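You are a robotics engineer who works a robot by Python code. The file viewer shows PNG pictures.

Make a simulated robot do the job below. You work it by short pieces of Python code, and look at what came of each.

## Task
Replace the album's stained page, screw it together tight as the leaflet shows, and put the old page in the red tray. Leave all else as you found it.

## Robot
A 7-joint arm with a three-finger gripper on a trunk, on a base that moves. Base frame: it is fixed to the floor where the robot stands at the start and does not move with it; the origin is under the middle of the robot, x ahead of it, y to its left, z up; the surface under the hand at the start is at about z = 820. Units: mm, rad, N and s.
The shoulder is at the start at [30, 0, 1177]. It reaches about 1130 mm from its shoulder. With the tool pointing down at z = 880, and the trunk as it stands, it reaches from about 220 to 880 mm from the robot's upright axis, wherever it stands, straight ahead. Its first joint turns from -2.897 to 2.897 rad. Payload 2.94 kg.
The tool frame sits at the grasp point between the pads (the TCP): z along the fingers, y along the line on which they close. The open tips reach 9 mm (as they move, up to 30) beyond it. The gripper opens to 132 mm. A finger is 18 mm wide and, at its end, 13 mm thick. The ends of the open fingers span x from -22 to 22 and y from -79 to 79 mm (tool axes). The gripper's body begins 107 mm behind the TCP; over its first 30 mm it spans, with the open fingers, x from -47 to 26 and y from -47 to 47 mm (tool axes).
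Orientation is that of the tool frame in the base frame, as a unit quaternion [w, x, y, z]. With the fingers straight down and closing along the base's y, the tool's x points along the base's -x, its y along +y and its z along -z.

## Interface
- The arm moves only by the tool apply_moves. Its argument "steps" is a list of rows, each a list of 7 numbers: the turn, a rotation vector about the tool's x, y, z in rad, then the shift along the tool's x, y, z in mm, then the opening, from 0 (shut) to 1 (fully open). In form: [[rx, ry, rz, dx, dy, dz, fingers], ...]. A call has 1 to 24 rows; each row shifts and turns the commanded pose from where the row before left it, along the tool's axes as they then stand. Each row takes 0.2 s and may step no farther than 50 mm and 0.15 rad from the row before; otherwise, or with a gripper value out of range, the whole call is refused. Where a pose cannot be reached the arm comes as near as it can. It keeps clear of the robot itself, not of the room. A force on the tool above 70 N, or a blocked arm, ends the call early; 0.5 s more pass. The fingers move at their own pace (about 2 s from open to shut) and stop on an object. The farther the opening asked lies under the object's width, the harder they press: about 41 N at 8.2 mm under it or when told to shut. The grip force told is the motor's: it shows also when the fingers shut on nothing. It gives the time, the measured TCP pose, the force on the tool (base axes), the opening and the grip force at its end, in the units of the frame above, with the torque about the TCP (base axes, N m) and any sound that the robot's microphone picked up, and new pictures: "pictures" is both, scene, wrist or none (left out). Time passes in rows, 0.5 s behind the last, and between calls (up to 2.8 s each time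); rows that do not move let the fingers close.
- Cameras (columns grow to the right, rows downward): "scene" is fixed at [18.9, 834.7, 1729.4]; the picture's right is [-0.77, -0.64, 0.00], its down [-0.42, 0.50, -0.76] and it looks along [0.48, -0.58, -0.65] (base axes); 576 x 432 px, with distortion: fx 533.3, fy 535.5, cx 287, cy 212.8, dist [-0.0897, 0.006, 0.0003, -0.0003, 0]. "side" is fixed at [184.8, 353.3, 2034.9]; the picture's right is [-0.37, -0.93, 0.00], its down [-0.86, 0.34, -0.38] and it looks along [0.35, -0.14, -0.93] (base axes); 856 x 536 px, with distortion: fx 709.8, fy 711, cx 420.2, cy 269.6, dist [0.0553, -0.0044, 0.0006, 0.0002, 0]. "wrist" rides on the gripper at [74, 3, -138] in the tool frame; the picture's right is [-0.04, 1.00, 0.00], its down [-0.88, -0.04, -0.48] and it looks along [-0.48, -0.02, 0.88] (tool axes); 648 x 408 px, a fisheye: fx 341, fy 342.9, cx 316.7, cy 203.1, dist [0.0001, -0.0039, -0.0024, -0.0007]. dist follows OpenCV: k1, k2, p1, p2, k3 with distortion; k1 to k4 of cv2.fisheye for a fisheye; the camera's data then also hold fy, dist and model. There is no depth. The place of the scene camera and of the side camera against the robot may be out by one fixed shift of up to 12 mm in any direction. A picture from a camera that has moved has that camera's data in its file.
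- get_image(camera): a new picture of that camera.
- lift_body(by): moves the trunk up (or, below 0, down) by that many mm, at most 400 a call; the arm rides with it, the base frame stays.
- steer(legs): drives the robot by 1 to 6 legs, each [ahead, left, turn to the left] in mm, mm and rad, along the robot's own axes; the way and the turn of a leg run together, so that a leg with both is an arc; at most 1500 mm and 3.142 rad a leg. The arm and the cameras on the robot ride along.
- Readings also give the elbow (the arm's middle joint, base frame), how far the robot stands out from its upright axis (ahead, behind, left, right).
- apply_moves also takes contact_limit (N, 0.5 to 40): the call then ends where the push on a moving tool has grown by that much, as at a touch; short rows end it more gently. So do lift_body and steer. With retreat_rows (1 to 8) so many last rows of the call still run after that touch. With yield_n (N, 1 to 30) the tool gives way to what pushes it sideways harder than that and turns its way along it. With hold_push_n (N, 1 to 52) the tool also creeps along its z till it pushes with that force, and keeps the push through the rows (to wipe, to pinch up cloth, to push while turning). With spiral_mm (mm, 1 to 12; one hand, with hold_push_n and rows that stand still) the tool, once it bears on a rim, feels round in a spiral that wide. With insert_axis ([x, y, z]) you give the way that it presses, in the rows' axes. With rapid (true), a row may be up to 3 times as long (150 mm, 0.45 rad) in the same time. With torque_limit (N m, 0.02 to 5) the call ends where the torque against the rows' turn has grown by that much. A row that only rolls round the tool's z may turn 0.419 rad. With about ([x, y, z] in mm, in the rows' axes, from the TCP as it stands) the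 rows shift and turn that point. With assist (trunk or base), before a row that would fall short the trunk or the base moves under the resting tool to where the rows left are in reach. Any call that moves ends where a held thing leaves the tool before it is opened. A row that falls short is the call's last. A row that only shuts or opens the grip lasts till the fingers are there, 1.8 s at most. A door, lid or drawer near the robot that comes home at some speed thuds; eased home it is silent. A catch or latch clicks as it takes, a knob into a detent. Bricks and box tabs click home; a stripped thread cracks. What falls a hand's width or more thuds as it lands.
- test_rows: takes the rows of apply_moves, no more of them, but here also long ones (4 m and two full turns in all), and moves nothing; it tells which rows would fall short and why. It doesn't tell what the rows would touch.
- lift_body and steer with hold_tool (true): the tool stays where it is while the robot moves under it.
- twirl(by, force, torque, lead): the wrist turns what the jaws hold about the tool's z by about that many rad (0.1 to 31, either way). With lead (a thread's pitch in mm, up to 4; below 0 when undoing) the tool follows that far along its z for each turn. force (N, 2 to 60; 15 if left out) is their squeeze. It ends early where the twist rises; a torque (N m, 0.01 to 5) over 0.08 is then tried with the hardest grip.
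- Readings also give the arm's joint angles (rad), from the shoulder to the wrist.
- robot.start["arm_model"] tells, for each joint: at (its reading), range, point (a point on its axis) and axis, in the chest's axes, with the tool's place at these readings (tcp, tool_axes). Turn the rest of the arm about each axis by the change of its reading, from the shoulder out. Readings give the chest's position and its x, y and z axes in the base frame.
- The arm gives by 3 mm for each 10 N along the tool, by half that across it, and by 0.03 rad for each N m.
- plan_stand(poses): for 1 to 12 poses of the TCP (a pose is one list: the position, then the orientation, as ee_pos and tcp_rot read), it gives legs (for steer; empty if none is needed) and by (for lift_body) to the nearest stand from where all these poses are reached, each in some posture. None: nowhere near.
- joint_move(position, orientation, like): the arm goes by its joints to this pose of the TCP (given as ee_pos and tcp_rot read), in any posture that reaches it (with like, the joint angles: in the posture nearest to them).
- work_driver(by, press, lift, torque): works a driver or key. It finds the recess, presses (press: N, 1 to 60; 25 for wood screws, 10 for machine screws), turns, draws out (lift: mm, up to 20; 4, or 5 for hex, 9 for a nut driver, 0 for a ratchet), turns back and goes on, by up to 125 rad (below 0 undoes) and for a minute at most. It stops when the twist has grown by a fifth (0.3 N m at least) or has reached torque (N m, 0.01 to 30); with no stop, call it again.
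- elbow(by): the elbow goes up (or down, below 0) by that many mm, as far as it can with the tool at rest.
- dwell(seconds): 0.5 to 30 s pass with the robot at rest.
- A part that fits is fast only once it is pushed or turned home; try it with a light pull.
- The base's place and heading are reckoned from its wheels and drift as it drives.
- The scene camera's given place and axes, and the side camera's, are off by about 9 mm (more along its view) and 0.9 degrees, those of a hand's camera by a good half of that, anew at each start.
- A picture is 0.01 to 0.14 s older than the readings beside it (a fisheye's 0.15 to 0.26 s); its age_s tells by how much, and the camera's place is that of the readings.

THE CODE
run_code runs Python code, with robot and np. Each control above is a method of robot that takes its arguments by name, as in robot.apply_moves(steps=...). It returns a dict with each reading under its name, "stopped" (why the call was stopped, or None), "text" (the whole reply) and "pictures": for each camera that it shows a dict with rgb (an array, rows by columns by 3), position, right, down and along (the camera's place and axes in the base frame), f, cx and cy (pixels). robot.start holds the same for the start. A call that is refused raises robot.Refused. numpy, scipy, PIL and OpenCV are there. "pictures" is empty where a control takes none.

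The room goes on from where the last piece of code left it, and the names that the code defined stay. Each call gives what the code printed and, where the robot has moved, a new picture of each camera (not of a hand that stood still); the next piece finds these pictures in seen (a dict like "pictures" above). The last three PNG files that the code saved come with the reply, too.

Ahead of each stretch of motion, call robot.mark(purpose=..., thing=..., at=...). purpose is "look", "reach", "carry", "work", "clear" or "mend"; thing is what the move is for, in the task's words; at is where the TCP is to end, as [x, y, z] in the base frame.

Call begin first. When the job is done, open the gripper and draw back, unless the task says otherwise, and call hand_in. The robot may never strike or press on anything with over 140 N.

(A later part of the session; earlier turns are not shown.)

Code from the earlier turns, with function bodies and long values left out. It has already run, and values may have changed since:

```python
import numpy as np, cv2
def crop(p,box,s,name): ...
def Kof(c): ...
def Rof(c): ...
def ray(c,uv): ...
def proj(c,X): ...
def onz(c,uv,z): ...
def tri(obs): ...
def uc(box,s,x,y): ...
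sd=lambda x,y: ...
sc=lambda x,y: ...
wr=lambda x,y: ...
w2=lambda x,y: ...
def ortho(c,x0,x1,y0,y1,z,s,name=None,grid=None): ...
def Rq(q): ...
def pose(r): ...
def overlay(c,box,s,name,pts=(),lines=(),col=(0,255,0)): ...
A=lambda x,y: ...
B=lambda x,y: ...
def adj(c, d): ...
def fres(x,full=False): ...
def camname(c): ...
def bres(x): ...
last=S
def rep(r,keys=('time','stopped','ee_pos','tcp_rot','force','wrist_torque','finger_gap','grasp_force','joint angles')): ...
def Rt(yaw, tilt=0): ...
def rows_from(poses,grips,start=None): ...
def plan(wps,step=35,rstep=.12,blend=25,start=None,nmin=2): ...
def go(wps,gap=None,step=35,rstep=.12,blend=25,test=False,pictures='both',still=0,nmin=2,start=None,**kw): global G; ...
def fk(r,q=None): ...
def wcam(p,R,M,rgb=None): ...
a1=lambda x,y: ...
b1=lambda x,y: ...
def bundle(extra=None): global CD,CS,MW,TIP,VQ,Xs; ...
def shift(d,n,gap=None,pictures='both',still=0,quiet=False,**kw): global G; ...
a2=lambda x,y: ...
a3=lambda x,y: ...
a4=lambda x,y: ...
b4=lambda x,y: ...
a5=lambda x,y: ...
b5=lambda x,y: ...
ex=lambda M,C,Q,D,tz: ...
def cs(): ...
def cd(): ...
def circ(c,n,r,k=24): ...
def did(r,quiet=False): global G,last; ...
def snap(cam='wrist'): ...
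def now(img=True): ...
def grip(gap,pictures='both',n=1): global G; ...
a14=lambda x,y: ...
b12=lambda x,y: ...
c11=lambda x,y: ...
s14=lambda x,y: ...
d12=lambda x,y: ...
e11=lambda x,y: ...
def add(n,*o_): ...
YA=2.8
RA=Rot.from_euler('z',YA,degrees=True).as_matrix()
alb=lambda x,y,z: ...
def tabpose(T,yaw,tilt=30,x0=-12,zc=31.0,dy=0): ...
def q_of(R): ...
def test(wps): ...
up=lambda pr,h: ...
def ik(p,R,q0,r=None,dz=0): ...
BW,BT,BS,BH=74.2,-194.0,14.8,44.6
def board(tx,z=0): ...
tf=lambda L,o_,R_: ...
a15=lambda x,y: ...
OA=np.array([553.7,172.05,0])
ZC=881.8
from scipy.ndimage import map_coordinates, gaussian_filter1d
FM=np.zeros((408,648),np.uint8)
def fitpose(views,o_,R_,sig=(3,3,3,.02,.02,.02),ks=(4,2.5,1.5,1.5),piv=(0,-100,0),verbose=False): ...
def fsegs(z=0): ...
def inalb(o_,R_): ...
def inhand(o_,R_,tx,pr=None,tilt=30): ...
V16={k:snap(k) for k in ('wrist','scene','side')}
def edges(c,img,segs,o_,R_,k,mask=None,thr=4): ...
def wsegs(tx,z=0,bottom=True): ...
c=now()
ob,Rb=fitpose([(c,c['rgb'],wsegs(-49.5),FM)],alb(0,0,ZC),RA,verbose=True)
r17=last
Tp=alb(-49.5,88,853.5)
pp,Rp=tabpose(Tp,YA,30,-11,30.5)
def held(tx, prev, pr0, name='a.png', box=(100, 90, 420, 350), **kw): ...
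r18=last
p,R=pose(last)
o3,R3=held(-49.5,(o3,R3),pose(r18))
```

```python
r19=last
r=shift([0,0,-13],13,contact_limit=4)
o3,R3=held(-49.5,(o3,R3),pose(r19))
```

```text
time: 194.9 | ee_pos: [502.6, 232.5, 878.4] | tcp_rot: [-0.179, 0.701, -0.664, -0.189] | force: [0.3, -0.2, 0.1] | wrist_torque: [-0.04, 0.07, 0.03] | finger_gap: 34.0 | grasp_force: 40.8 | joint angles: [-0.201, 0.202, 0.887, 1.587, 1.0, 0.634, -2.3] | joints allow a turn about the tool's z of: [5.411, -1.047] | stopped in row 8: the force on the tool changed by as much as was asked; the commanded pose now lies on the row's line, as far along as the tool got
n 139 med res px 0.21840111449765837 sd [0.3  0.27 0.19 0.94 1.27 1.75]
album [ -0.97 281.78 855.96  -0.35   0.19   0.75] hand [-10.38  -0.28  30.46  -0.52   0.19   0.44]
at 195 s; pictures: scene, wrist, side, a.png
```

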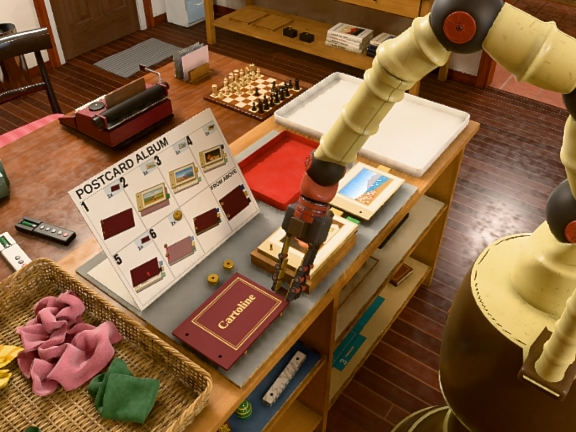

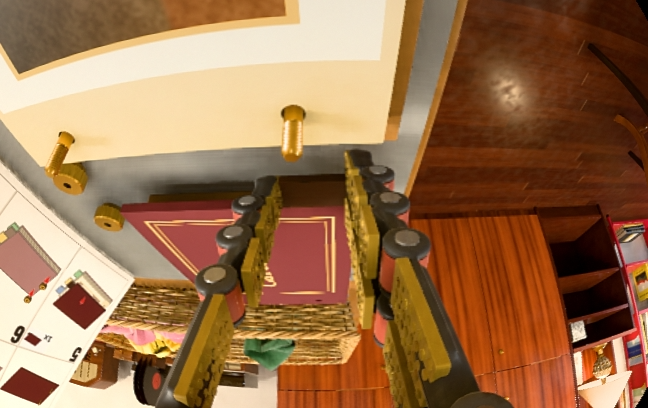

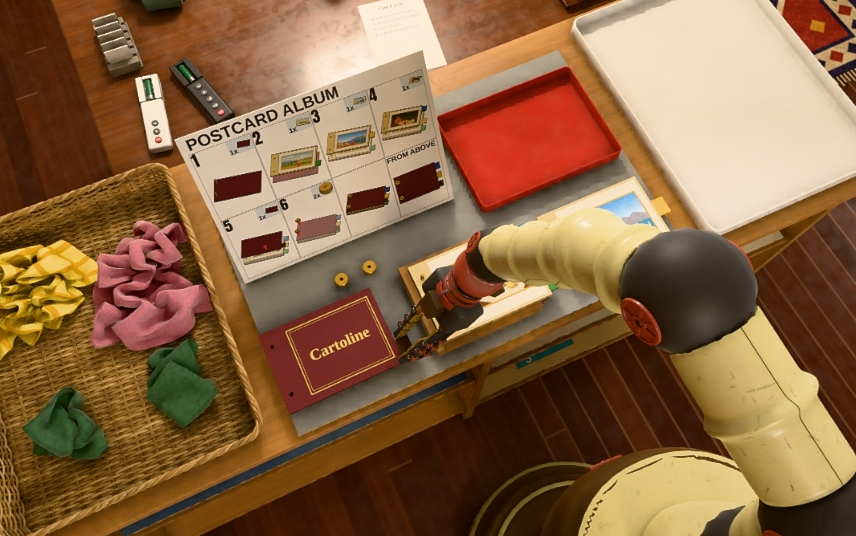

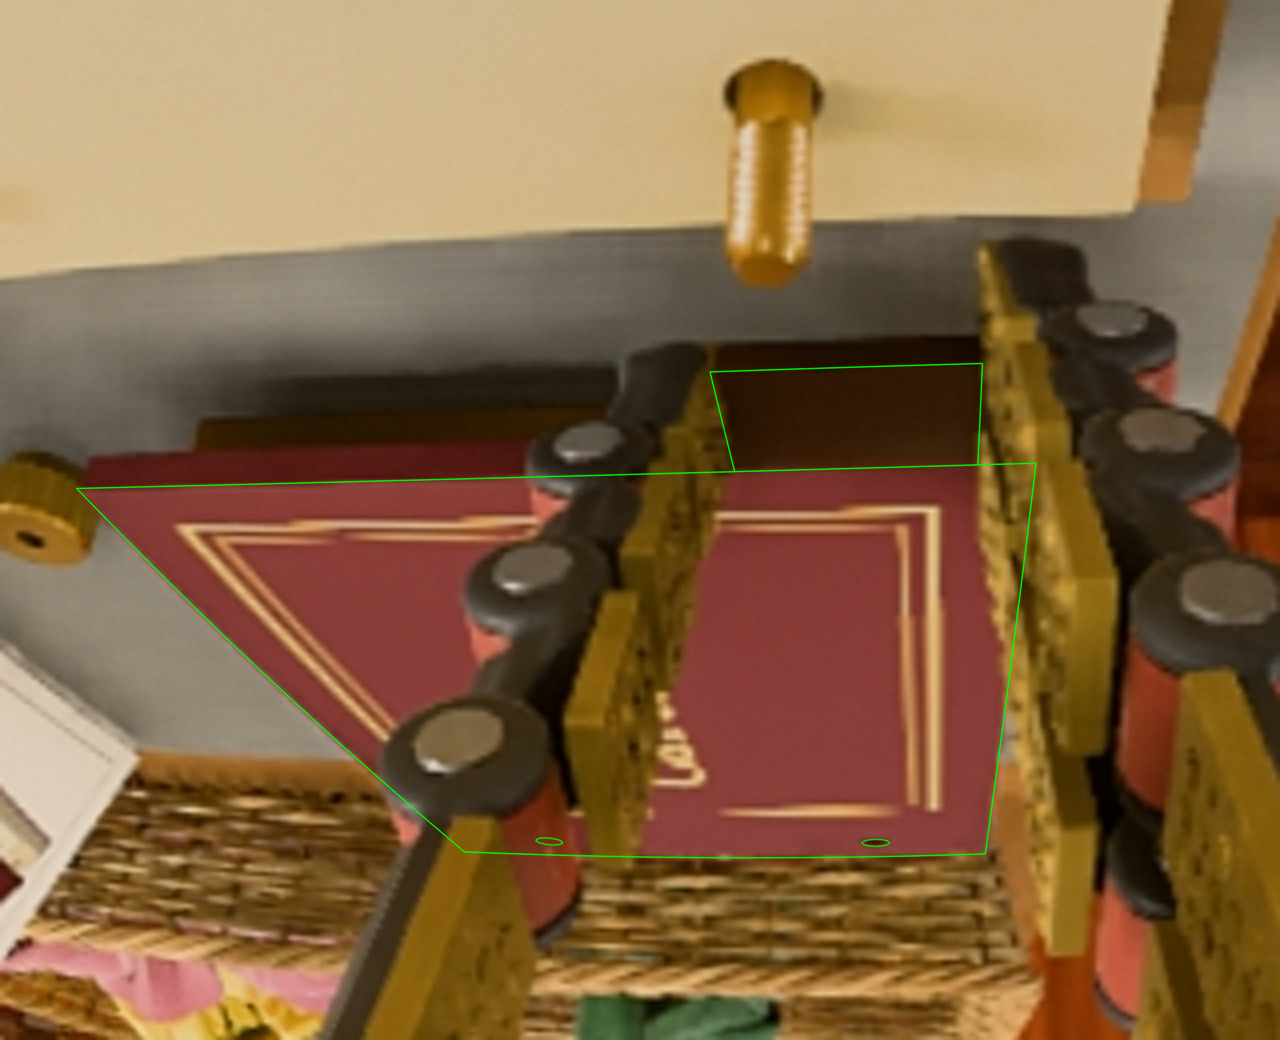

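```python
r20=last; V20={k:snap(k) for k in ('wrist','scene','side')}
robot.mark(purpose='clear',thing="album's front cover",at=[503,232,945])
r=grip(37.8)
r21=last; V21={k:snap(k) for k in ('wrist','scene','side')}
pb,Rb_=tabpose(alb(49.5,-194,ZC-6),YA,30,-12,30.2)
robot.mark(purpose='reach',thing='top page (blue tab)',at=list(map(float,pb)))
p,R=pose(last)
r=go([(p+[0,0,68],R),(pb+[0,-5,50],Rb_),(pb+[0,-3,17],Rb_)],blend=20,step=36,still=1)
r22=last; V22={k:snap(k) for k in ('wrist','scene','side')}
c=wcam(*pose(last),MW,V22['wrist']['rgb'])
overlay(c,(220,90,540,350),4,'a.png',lines=tf(board(49.5,ZC-6)+board(-49.5,ZC-18)[1:2]+board(0,ZC-12)[1:2],OA,RA))
crop(V22['side'],(380,190,690,380),4,'b.png')
```

```text
time: 195.6 | ee_pos: [502.6, 232.4, 877.9] | tcp_rot: [-0.178, 0.701, -0.664, -0.19] | force: [0.3, 0.2, 0.8] | mean force: [0.18, -0.28, -0.13] | wrist_torque: [-0.01, 0.01, 0.02] | finger_gap: 38.1 | grasp_force: 0.0 | joint angles: [-0.201, 0.204, 0.887, 1.585, 0.998, 0.634, -2.299] | joints allow a turn about the tool's z of: [5.411, -1.047]
time: 199.5 | ee_pos: [610.4, -47.0, 913.7] | tcp_rot: [-0.181, 0.698, -0.667, -0.186] | force: [-0.2, 0.8, 0.1] | wrist_torque: [-0.02, -0.02, 0.02] | finger_gap: 38.1 | grasp_force: 0.1 | joint angles: [0.302, 0.426, 0.703, 1.319, 0.606, 0.976, -2.339] | joints allow a turn about the tool's z of: [5.411, -0.698]
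at 200 s; pictures: scene, wrist, side, a.png, b.png
```

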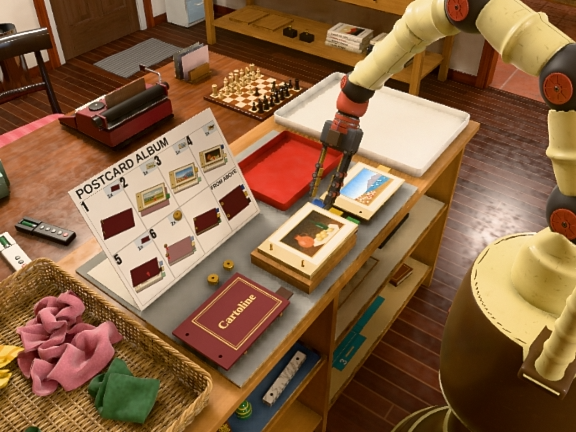

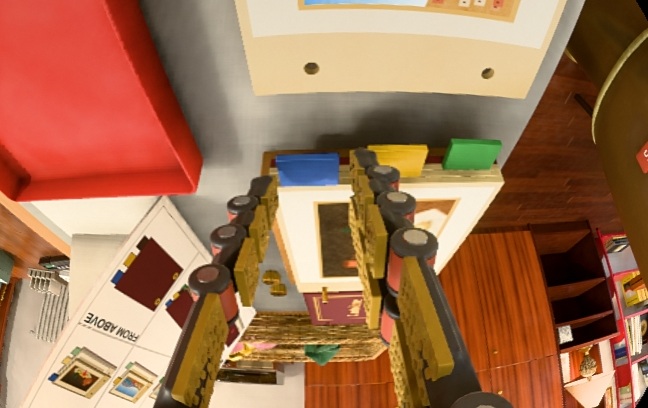

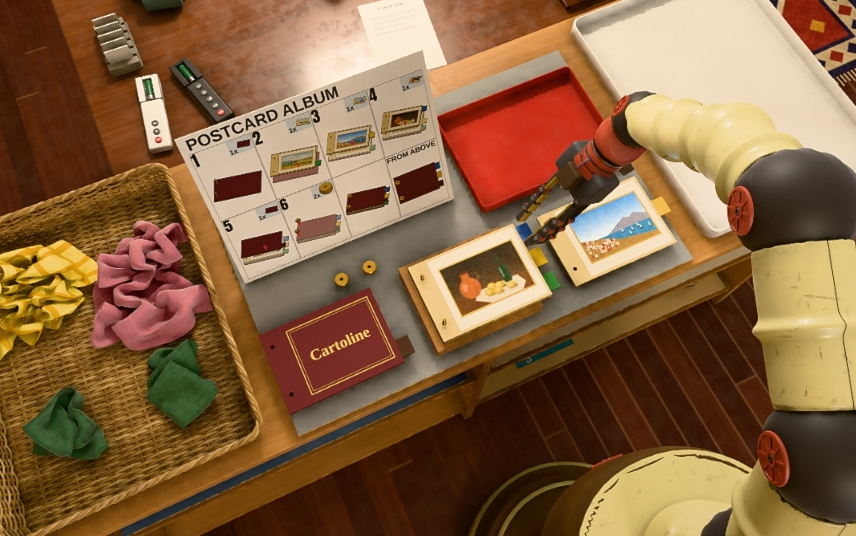

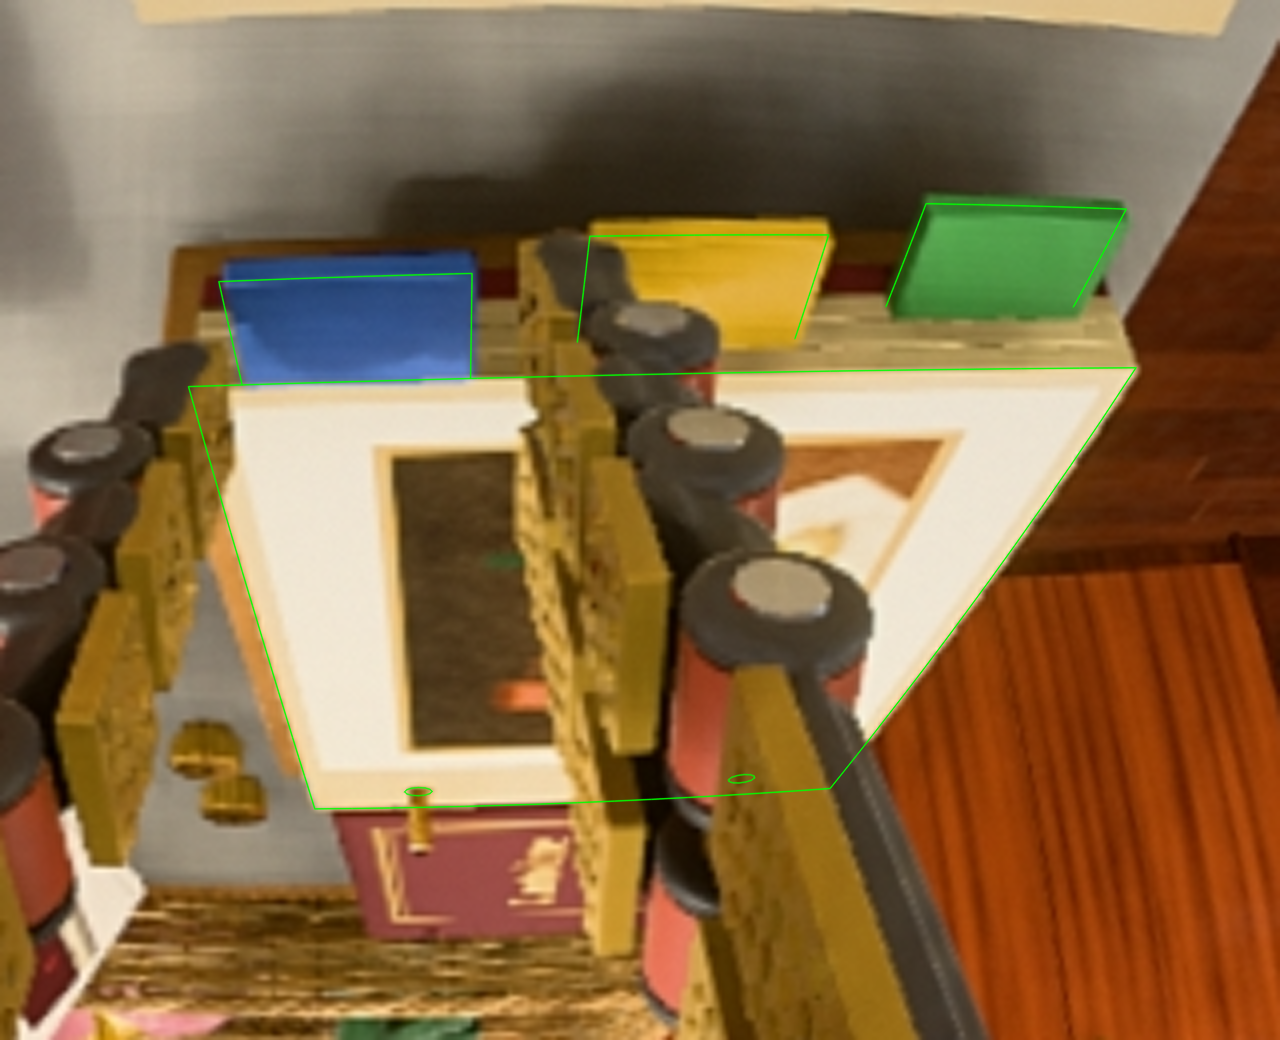

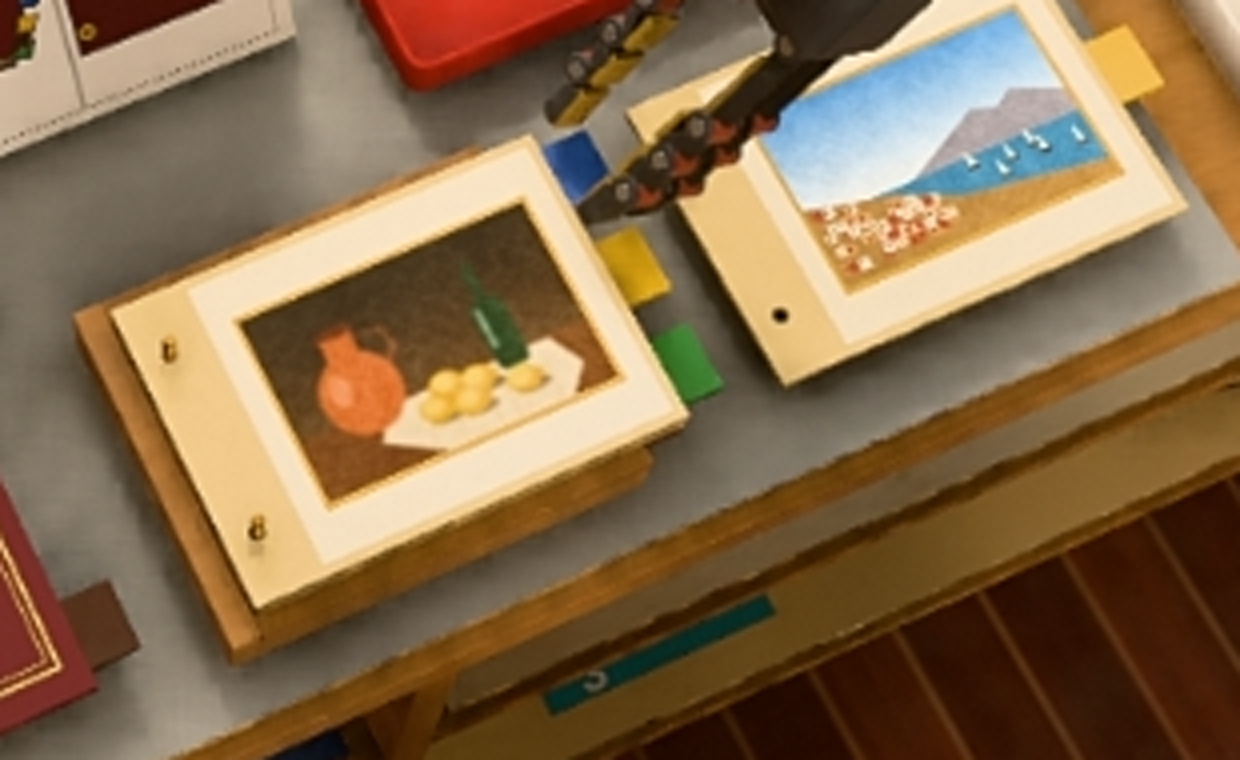

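```python
def wsegs(tx,z=0,bottom=False,sides=False):
    a,b=tx-16.9,tx+16.9
    s=[([-BW,BT,z],[BW,BT,z],[0,1,0]),([BW,BT,z],[BW,BS,z],[-1,0,0]),([-BW,BT,z],[-BW,BS,z],[1,0,0]),([-BW,BS,z],[BW,BS,z],[0,-1,0]),([a,BT-24,z-6],[b,BT-24,z-6],[0,0,1]),([a,BT-24,z],[b,BT-24,z])]
    if sides: s+=[([b,BT-24,z],[b,BT,z],[-1,0,0]),([a,BT-24,z],[a,BT,z],[1,0,0])]*2
    if bottom: s+=[([-BW,BT,z-6],[a-1,BT,z-6],[0,0,1]),([b+1,BT,z-6],[BW,BT,z-6],[0,0,1])]
    return s
def find(tx,o_,R_,box,name='a.png',tilt=30,ks=(3,2,1.5,1.5)):
    c=now(); a,b=fitpose([(c,c['rgb'],wsegs(tx,sides=True),FM)],o_,R_,sig=(2,1.5,1.5,.006,.006,.01),ks=ks,piv=(tx,BT,0),verbose=True)
    print('album',inalb(a,b),'hand',inhand(a,b,tx,tilt=tilt)); overlay(c,box,4,name,lines=tf(board(tx),a,b)); return a,b
ob,Rb=find(49.5,alb(0,0,ZC-6),RA,(220,90,540,350))
T=ob+Rb@[49.5,BT,0]; pb,Rb_=tabpose(T,YA,30,-11.5,30.2,dy=0.7); print(pb,pb-pose(last)[0])
```

```text
n 177 med res px 0.2524437677737594 sd [0.05 0.22 0.17 1.19 1.09 0.58]
album [  0.04  -0.83 876.21  -0.02   0.01  -0.14] hand [-4.26 -2.83 45.75 -0.11  0.27  0.13]
[614.14 -45.26 896.67] [  3.74   1.74 -17.03]
at 200 s; pictures: a.png
```

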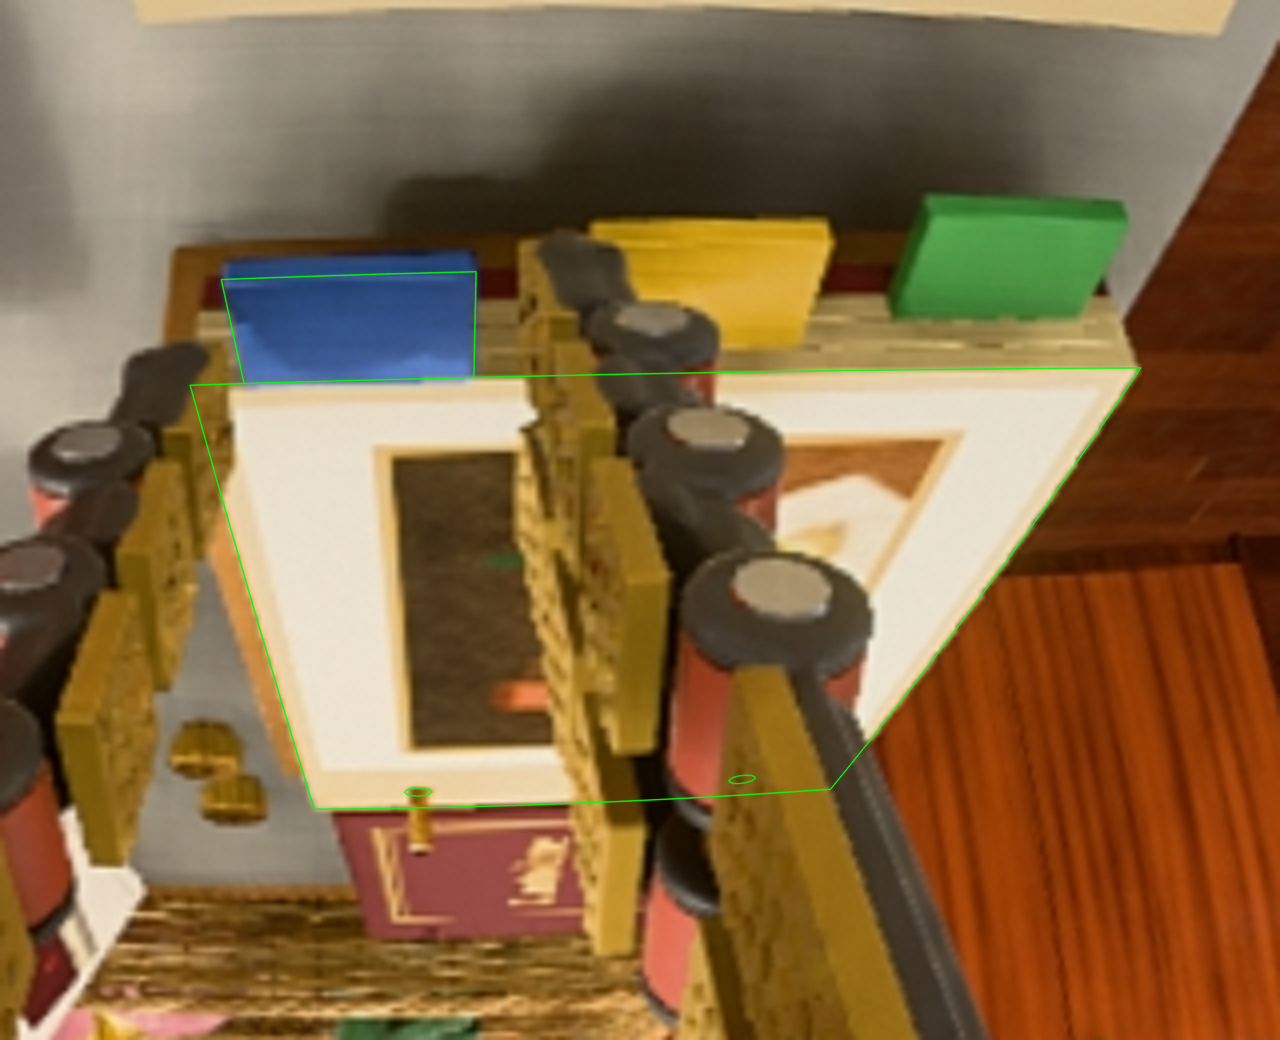

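```python
r=go([(pb+[0,-2,12],Rb_),(pb-3*Rb_[:,2],Rb_)],step=4,blend=2,contact_limit=3,pictures='none')
ob,Rb=find(49.5,alb(0,0,ZC-6),RA,(220,90,540,350))
```

```text
time: 201.1 | ee_pos: [615.5, -47.0, 899.0] | tcp_rot: [-0.179, 0.701, -0.664, -0.188] | force: [-0.7, 0.6, -0.3] | wrist_torque: [-0.05, 0.01, -0.03] | finger_gap: 38.1 | grasp_force: 0.1 | joint angles: [0.298, 0.461, 0.703, 1.293, 0.607, 0.97, -2.347] | joints allow a turn about the tool's z of: [5.411, -0.698]
n 138 med res px 0.2537543170932612 sd [0.09 0.3  0.21 1.08 1.23 0.8 ]
album [  0.69  -1.98 875.    -0.14  -0.23  -0.12] hand [-10.57   1.15  33.08  -0.24  -0.15  -0.41]
at 201 s; pictures: scene, wrist, side, a.png
```

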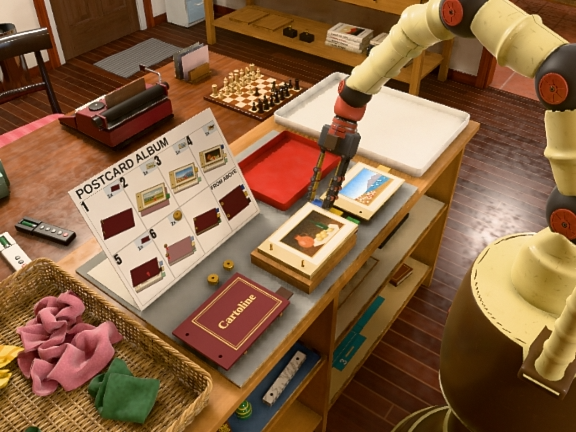

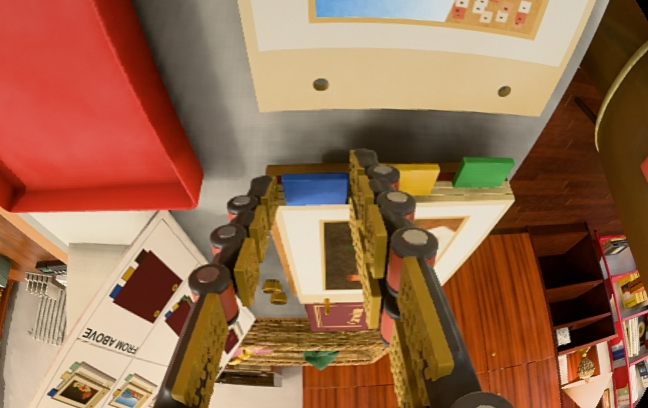

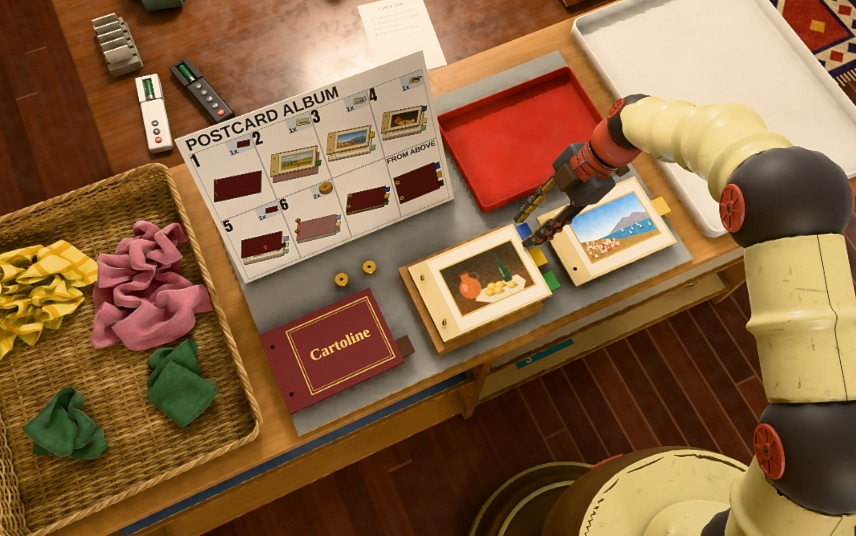

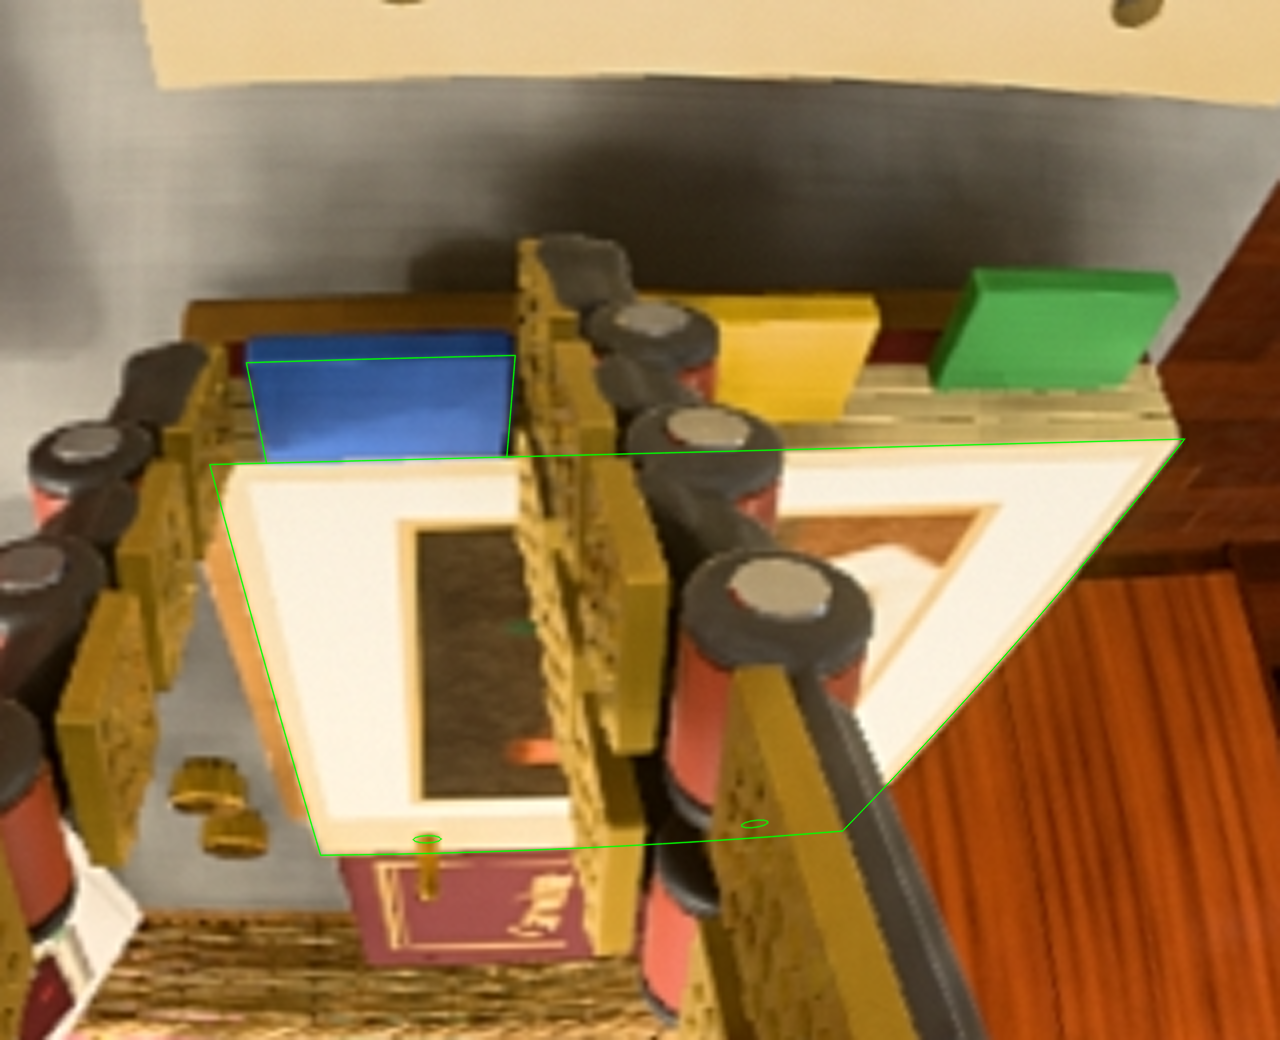

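```python
T=ob+Rb@[49.5,BT,0]; pb,Rb_=tabpose(T,YA-.08,30,-11,30.6,dy=0.5)
r=go([(pb,Rb_)],step=1.2,contact_limit=3,pictures='none')
r=grip(0,n=2)
r23=last; V23={k:snap(k) for k in ('wrist','scene','side')}
ob,Rb=held(49.5,(ob,Rb),pose(last),box=(220,90,540,350),ks=(3,2,1.5,1.5))
```

```text
time: 202.3 | ee_pos: [614.7, -46.2, 895.6] | tcp_rot: [-0.179, 0.698, -0.667, -0.188] | force: [0.4, -0.4, -0.1] | wrist_torque: [0.01, 0.02, -0.01] | finger_gap: 38.1 | grasp_force: 0.0 | joint angles: [0.298, 0.457, 0.707, 1.299, 0.613, 0.963, -2.346] | joints allow a turn about the tool's z of: [5.411, -0.698]
time: 203.4 | ee_pos: [614.4, -46.5, 895.9] | tcp_rot: [-0.179, 0.698, -0.667, -0.188] | force: [0.0, 0.1, 0.3] | mean force: [0.02, 0.29, 0.15] | wrist_torque: [0.02, -0.03, -0.02] | finger_gap: 34.2 | grasp_force: 40.8 | joint angles: [0.298, 0.457, 0.707, 1.299, 0.613, 0.965, -2.346] | joints allow a turn about the tool's z of: [5.411, -0.698]
n 128 med res px 0.12564127145352244 sd [0.16 0.24 0.17 0.86 1.3  1.18]
album [  0.4   -2.68 874.39  -0.26  -0.22   0.01] hand [-11.02   0.07  30.02  -0.36  -0.27   0.2 ]
at 203 s; pictures: scene, wrist, side, a.png
```

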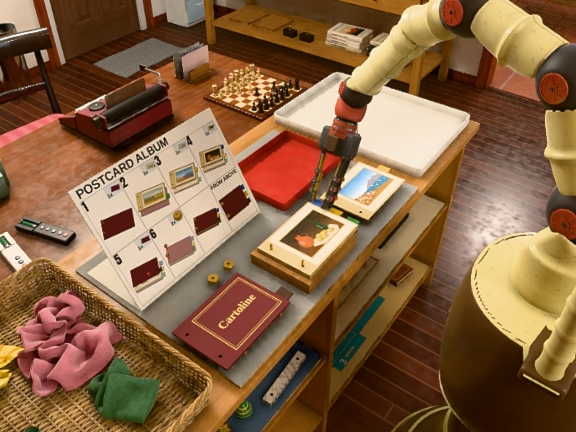

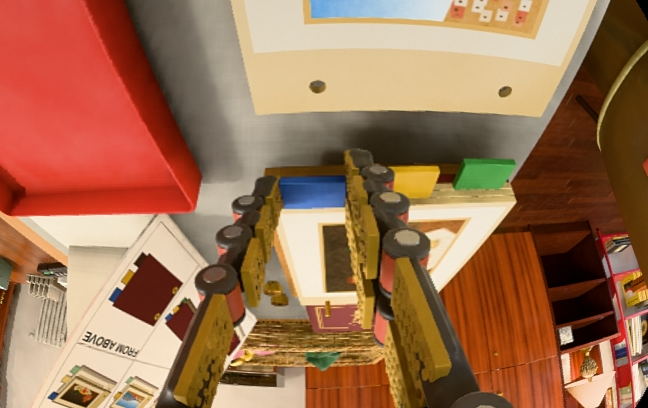

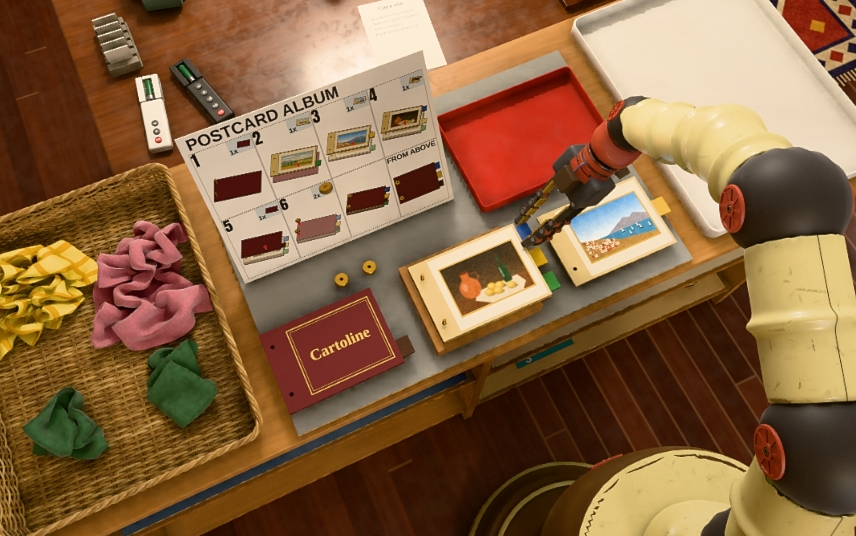

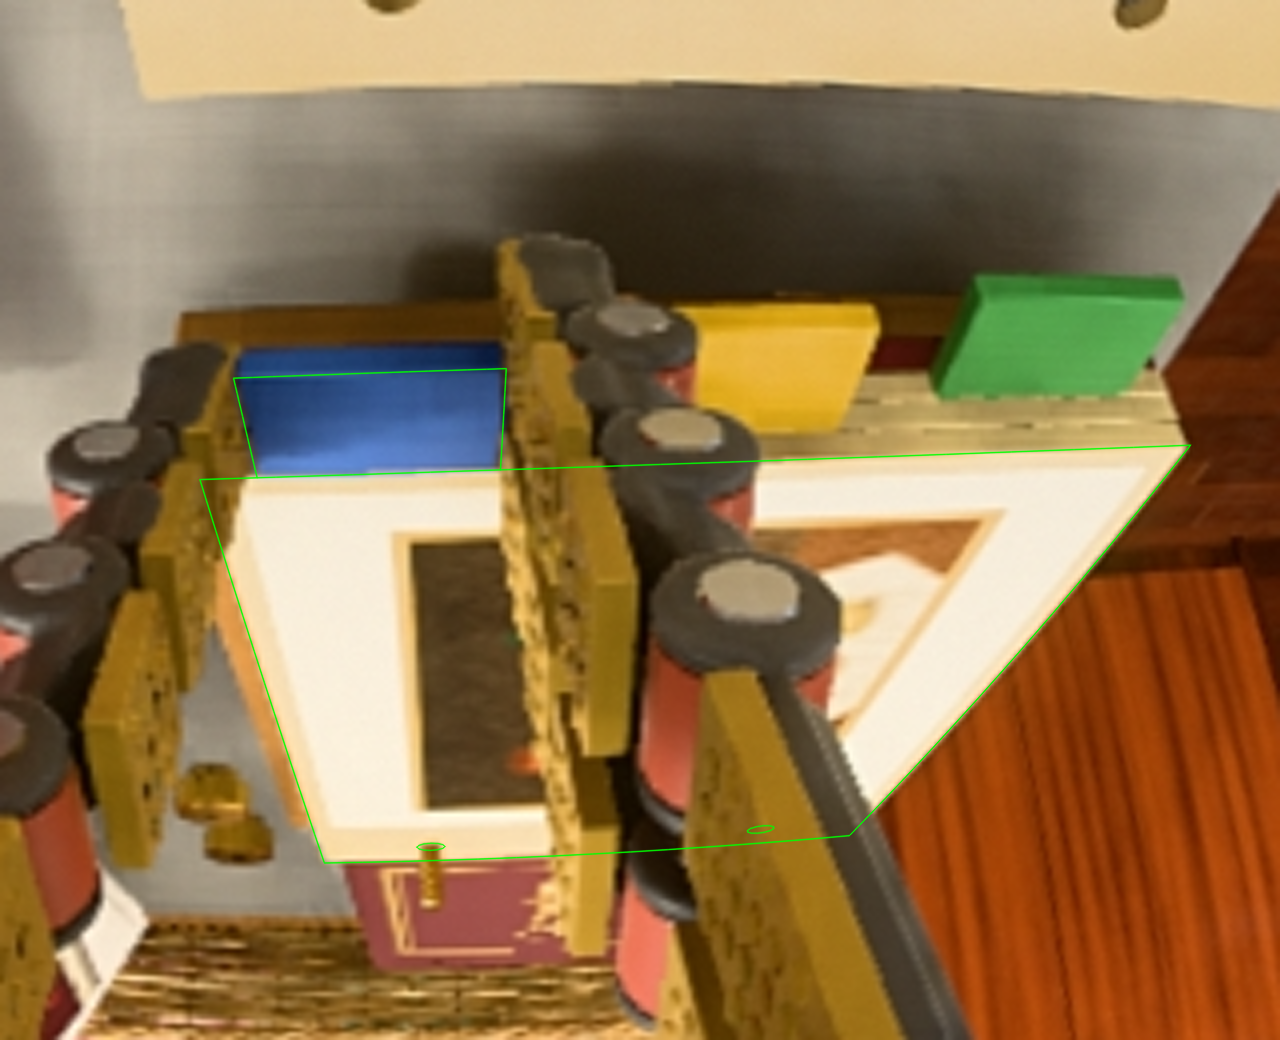

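```python
ppb,Rpb=tabpose(alb(49.5,87,861.5),YA,30,-11,30.2)
robot.mark(purpose='carry',thing='top page (blue tab)',at=list(map(float,ppb)))
r=shift([0,0,26],9,contact_limit=6,still=2)
r24=last; V24={k:snap(k) for k in ('wrist','scene','side')}
o3,R3=held(49.5,(ob,Rb),pose(r23),box=(220,90,540,350))
overlay({**CS,'rgb':V24['scene']['rgb']},(240,180,390,300),8,'b.png',lines=tf(board(49.5),o3,R3));
```

```text
time: 205.8 | ee_pos: [615.3, -46.2, 922.5] | tcp_rot: [-0.178, 0.699, -0.668, -0.186] | force: [-0.2, 0.2, -1.3] | mean force: [-0.02, -0.05, -0.86] | wrist_torque: [-0.1, -0.1, -0.01] | finger_gap: 33.7 | grasp_force: 40.9 | joint angles: [0.297, 0.419, 0.693, 1.316, 0.597, 0.99, -2.32] | joints allow a turn about the tool's z of: [5.236, -0.698]
n 131 med res px 0.12343099626257717 sd [0.16 0.24 0.18 0.84 1.34 1.16]
album [  1.59  -2.5  900.04  -0.46  -0.21  -0.04] hand [-10.93   0.01  30.14  -0.28  -0.19   0.16]
at 206 s; pictures: scene, wrist, side, a.png, b.png
```

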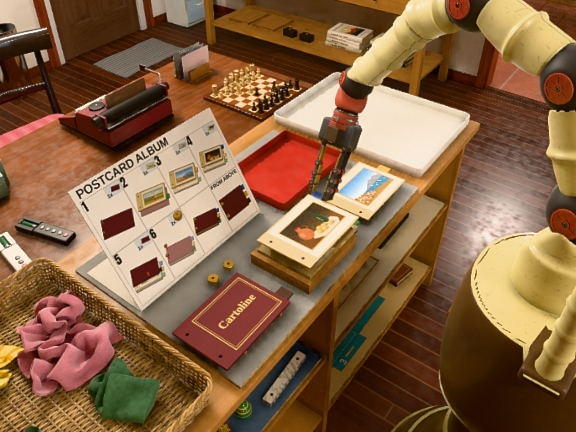

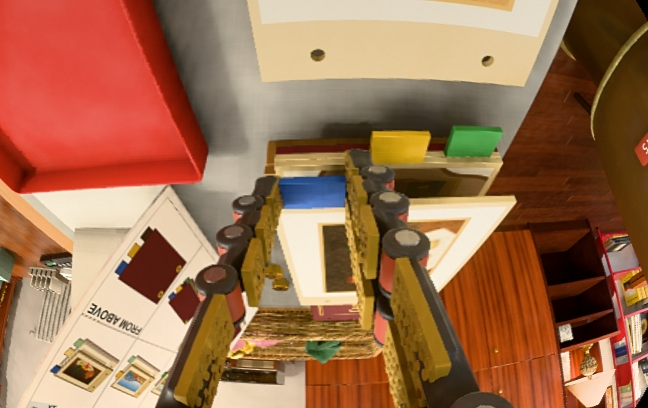

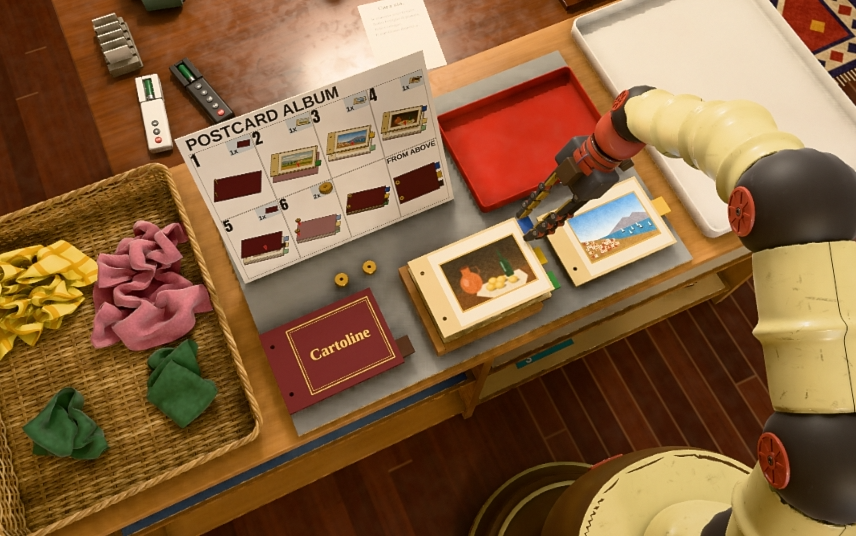

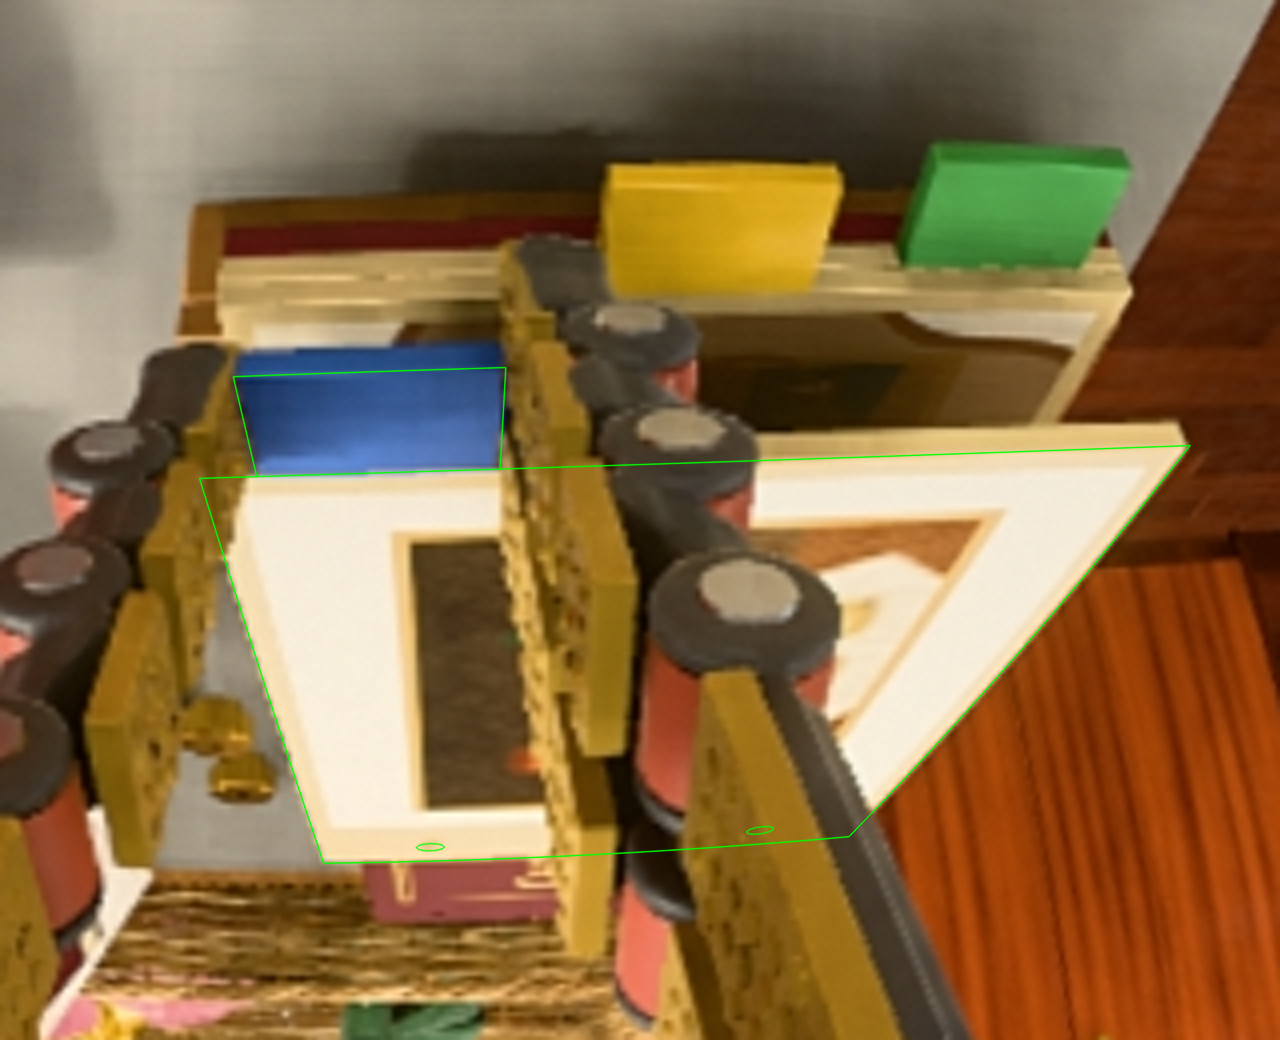

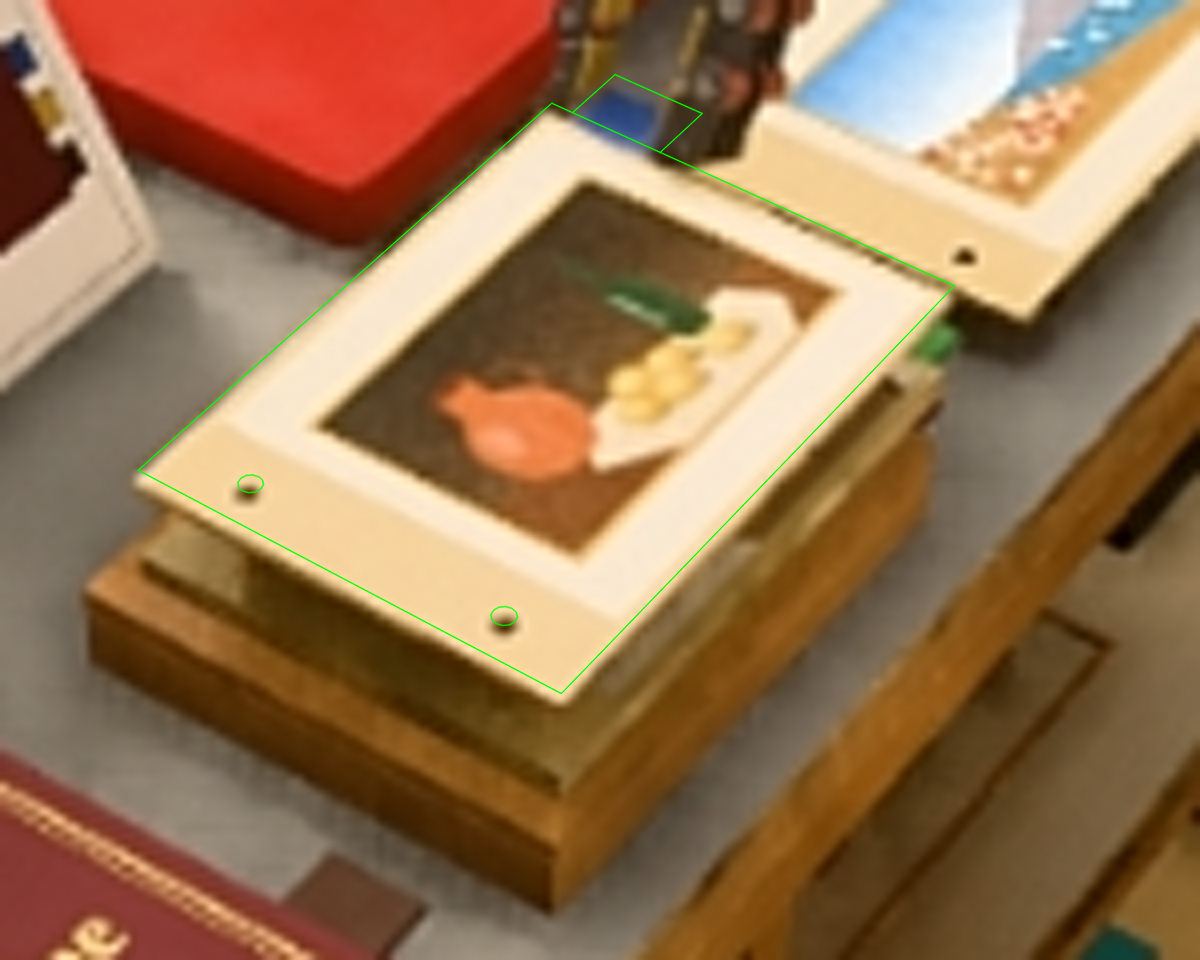

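```python
p,R=pose(last)
r=go([(p+[0,0,27],R),([ppb[0],ppb[1],950],Rpb),(ppb+[0,0,7],Rpb)],blend=18,step=26,pictures='none')
r=shift([0,0,-12],12,contact_limit=3.5)
r25=last
o3,R3=held(49.5,(o3,R3),pose(r24),box=(220,90,540,350))
```

```text
time: 210.4 | ee_pos: [599.2, 237.4, 888.9] | tcp_rot: [-0.18, 0.699, -0.667, -0.186] | force: [-0.1, 0.4, -1.3] | wrist_torque: [-0.11, -0.05, 0.0] | finger_gap: 33.7 | grasp_force: 40.7 | joint angles: [-0.176, 0.389, 0.761, 1.375, 0.841, 0.728, -2.117] | joints allow a turn about the tool's z of: [5.236, -1.047]
time: 212.9 | ee_pos: [599.4, 236.9, 882.8] | tcp_rot: [-0.179, 0.699, -0.667, -0.187] | force: [0.0, -1.0, 0.5] | wrist_torque: [-0.03, 0.02, 0.03] | finger_gap: 34.0 | grasp_force: 40.1 | joint angles: [-0.175, 0.396, 0.768, 1.368, 0.85, 0.726, -2.128] | joints allow a turn about the tool's z of: [5.236, -1.047] | stopped in row 10: the force on the tool changed by as much as was asked; the commanded pose now lies on the row's line, as far along as the tool got
n 128 med res px 0.12755002414174532 sd [0.16 0.26 0.18 0.91 1.37 1.18]
album [ -0.71 281.13 860.64  -0.39  -0.22   0.01] hand [-10.98   0.08  30.19  -0.39  -0.18   0.14]
at 213 s; pictures: scene, wrist, side, a.png
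```

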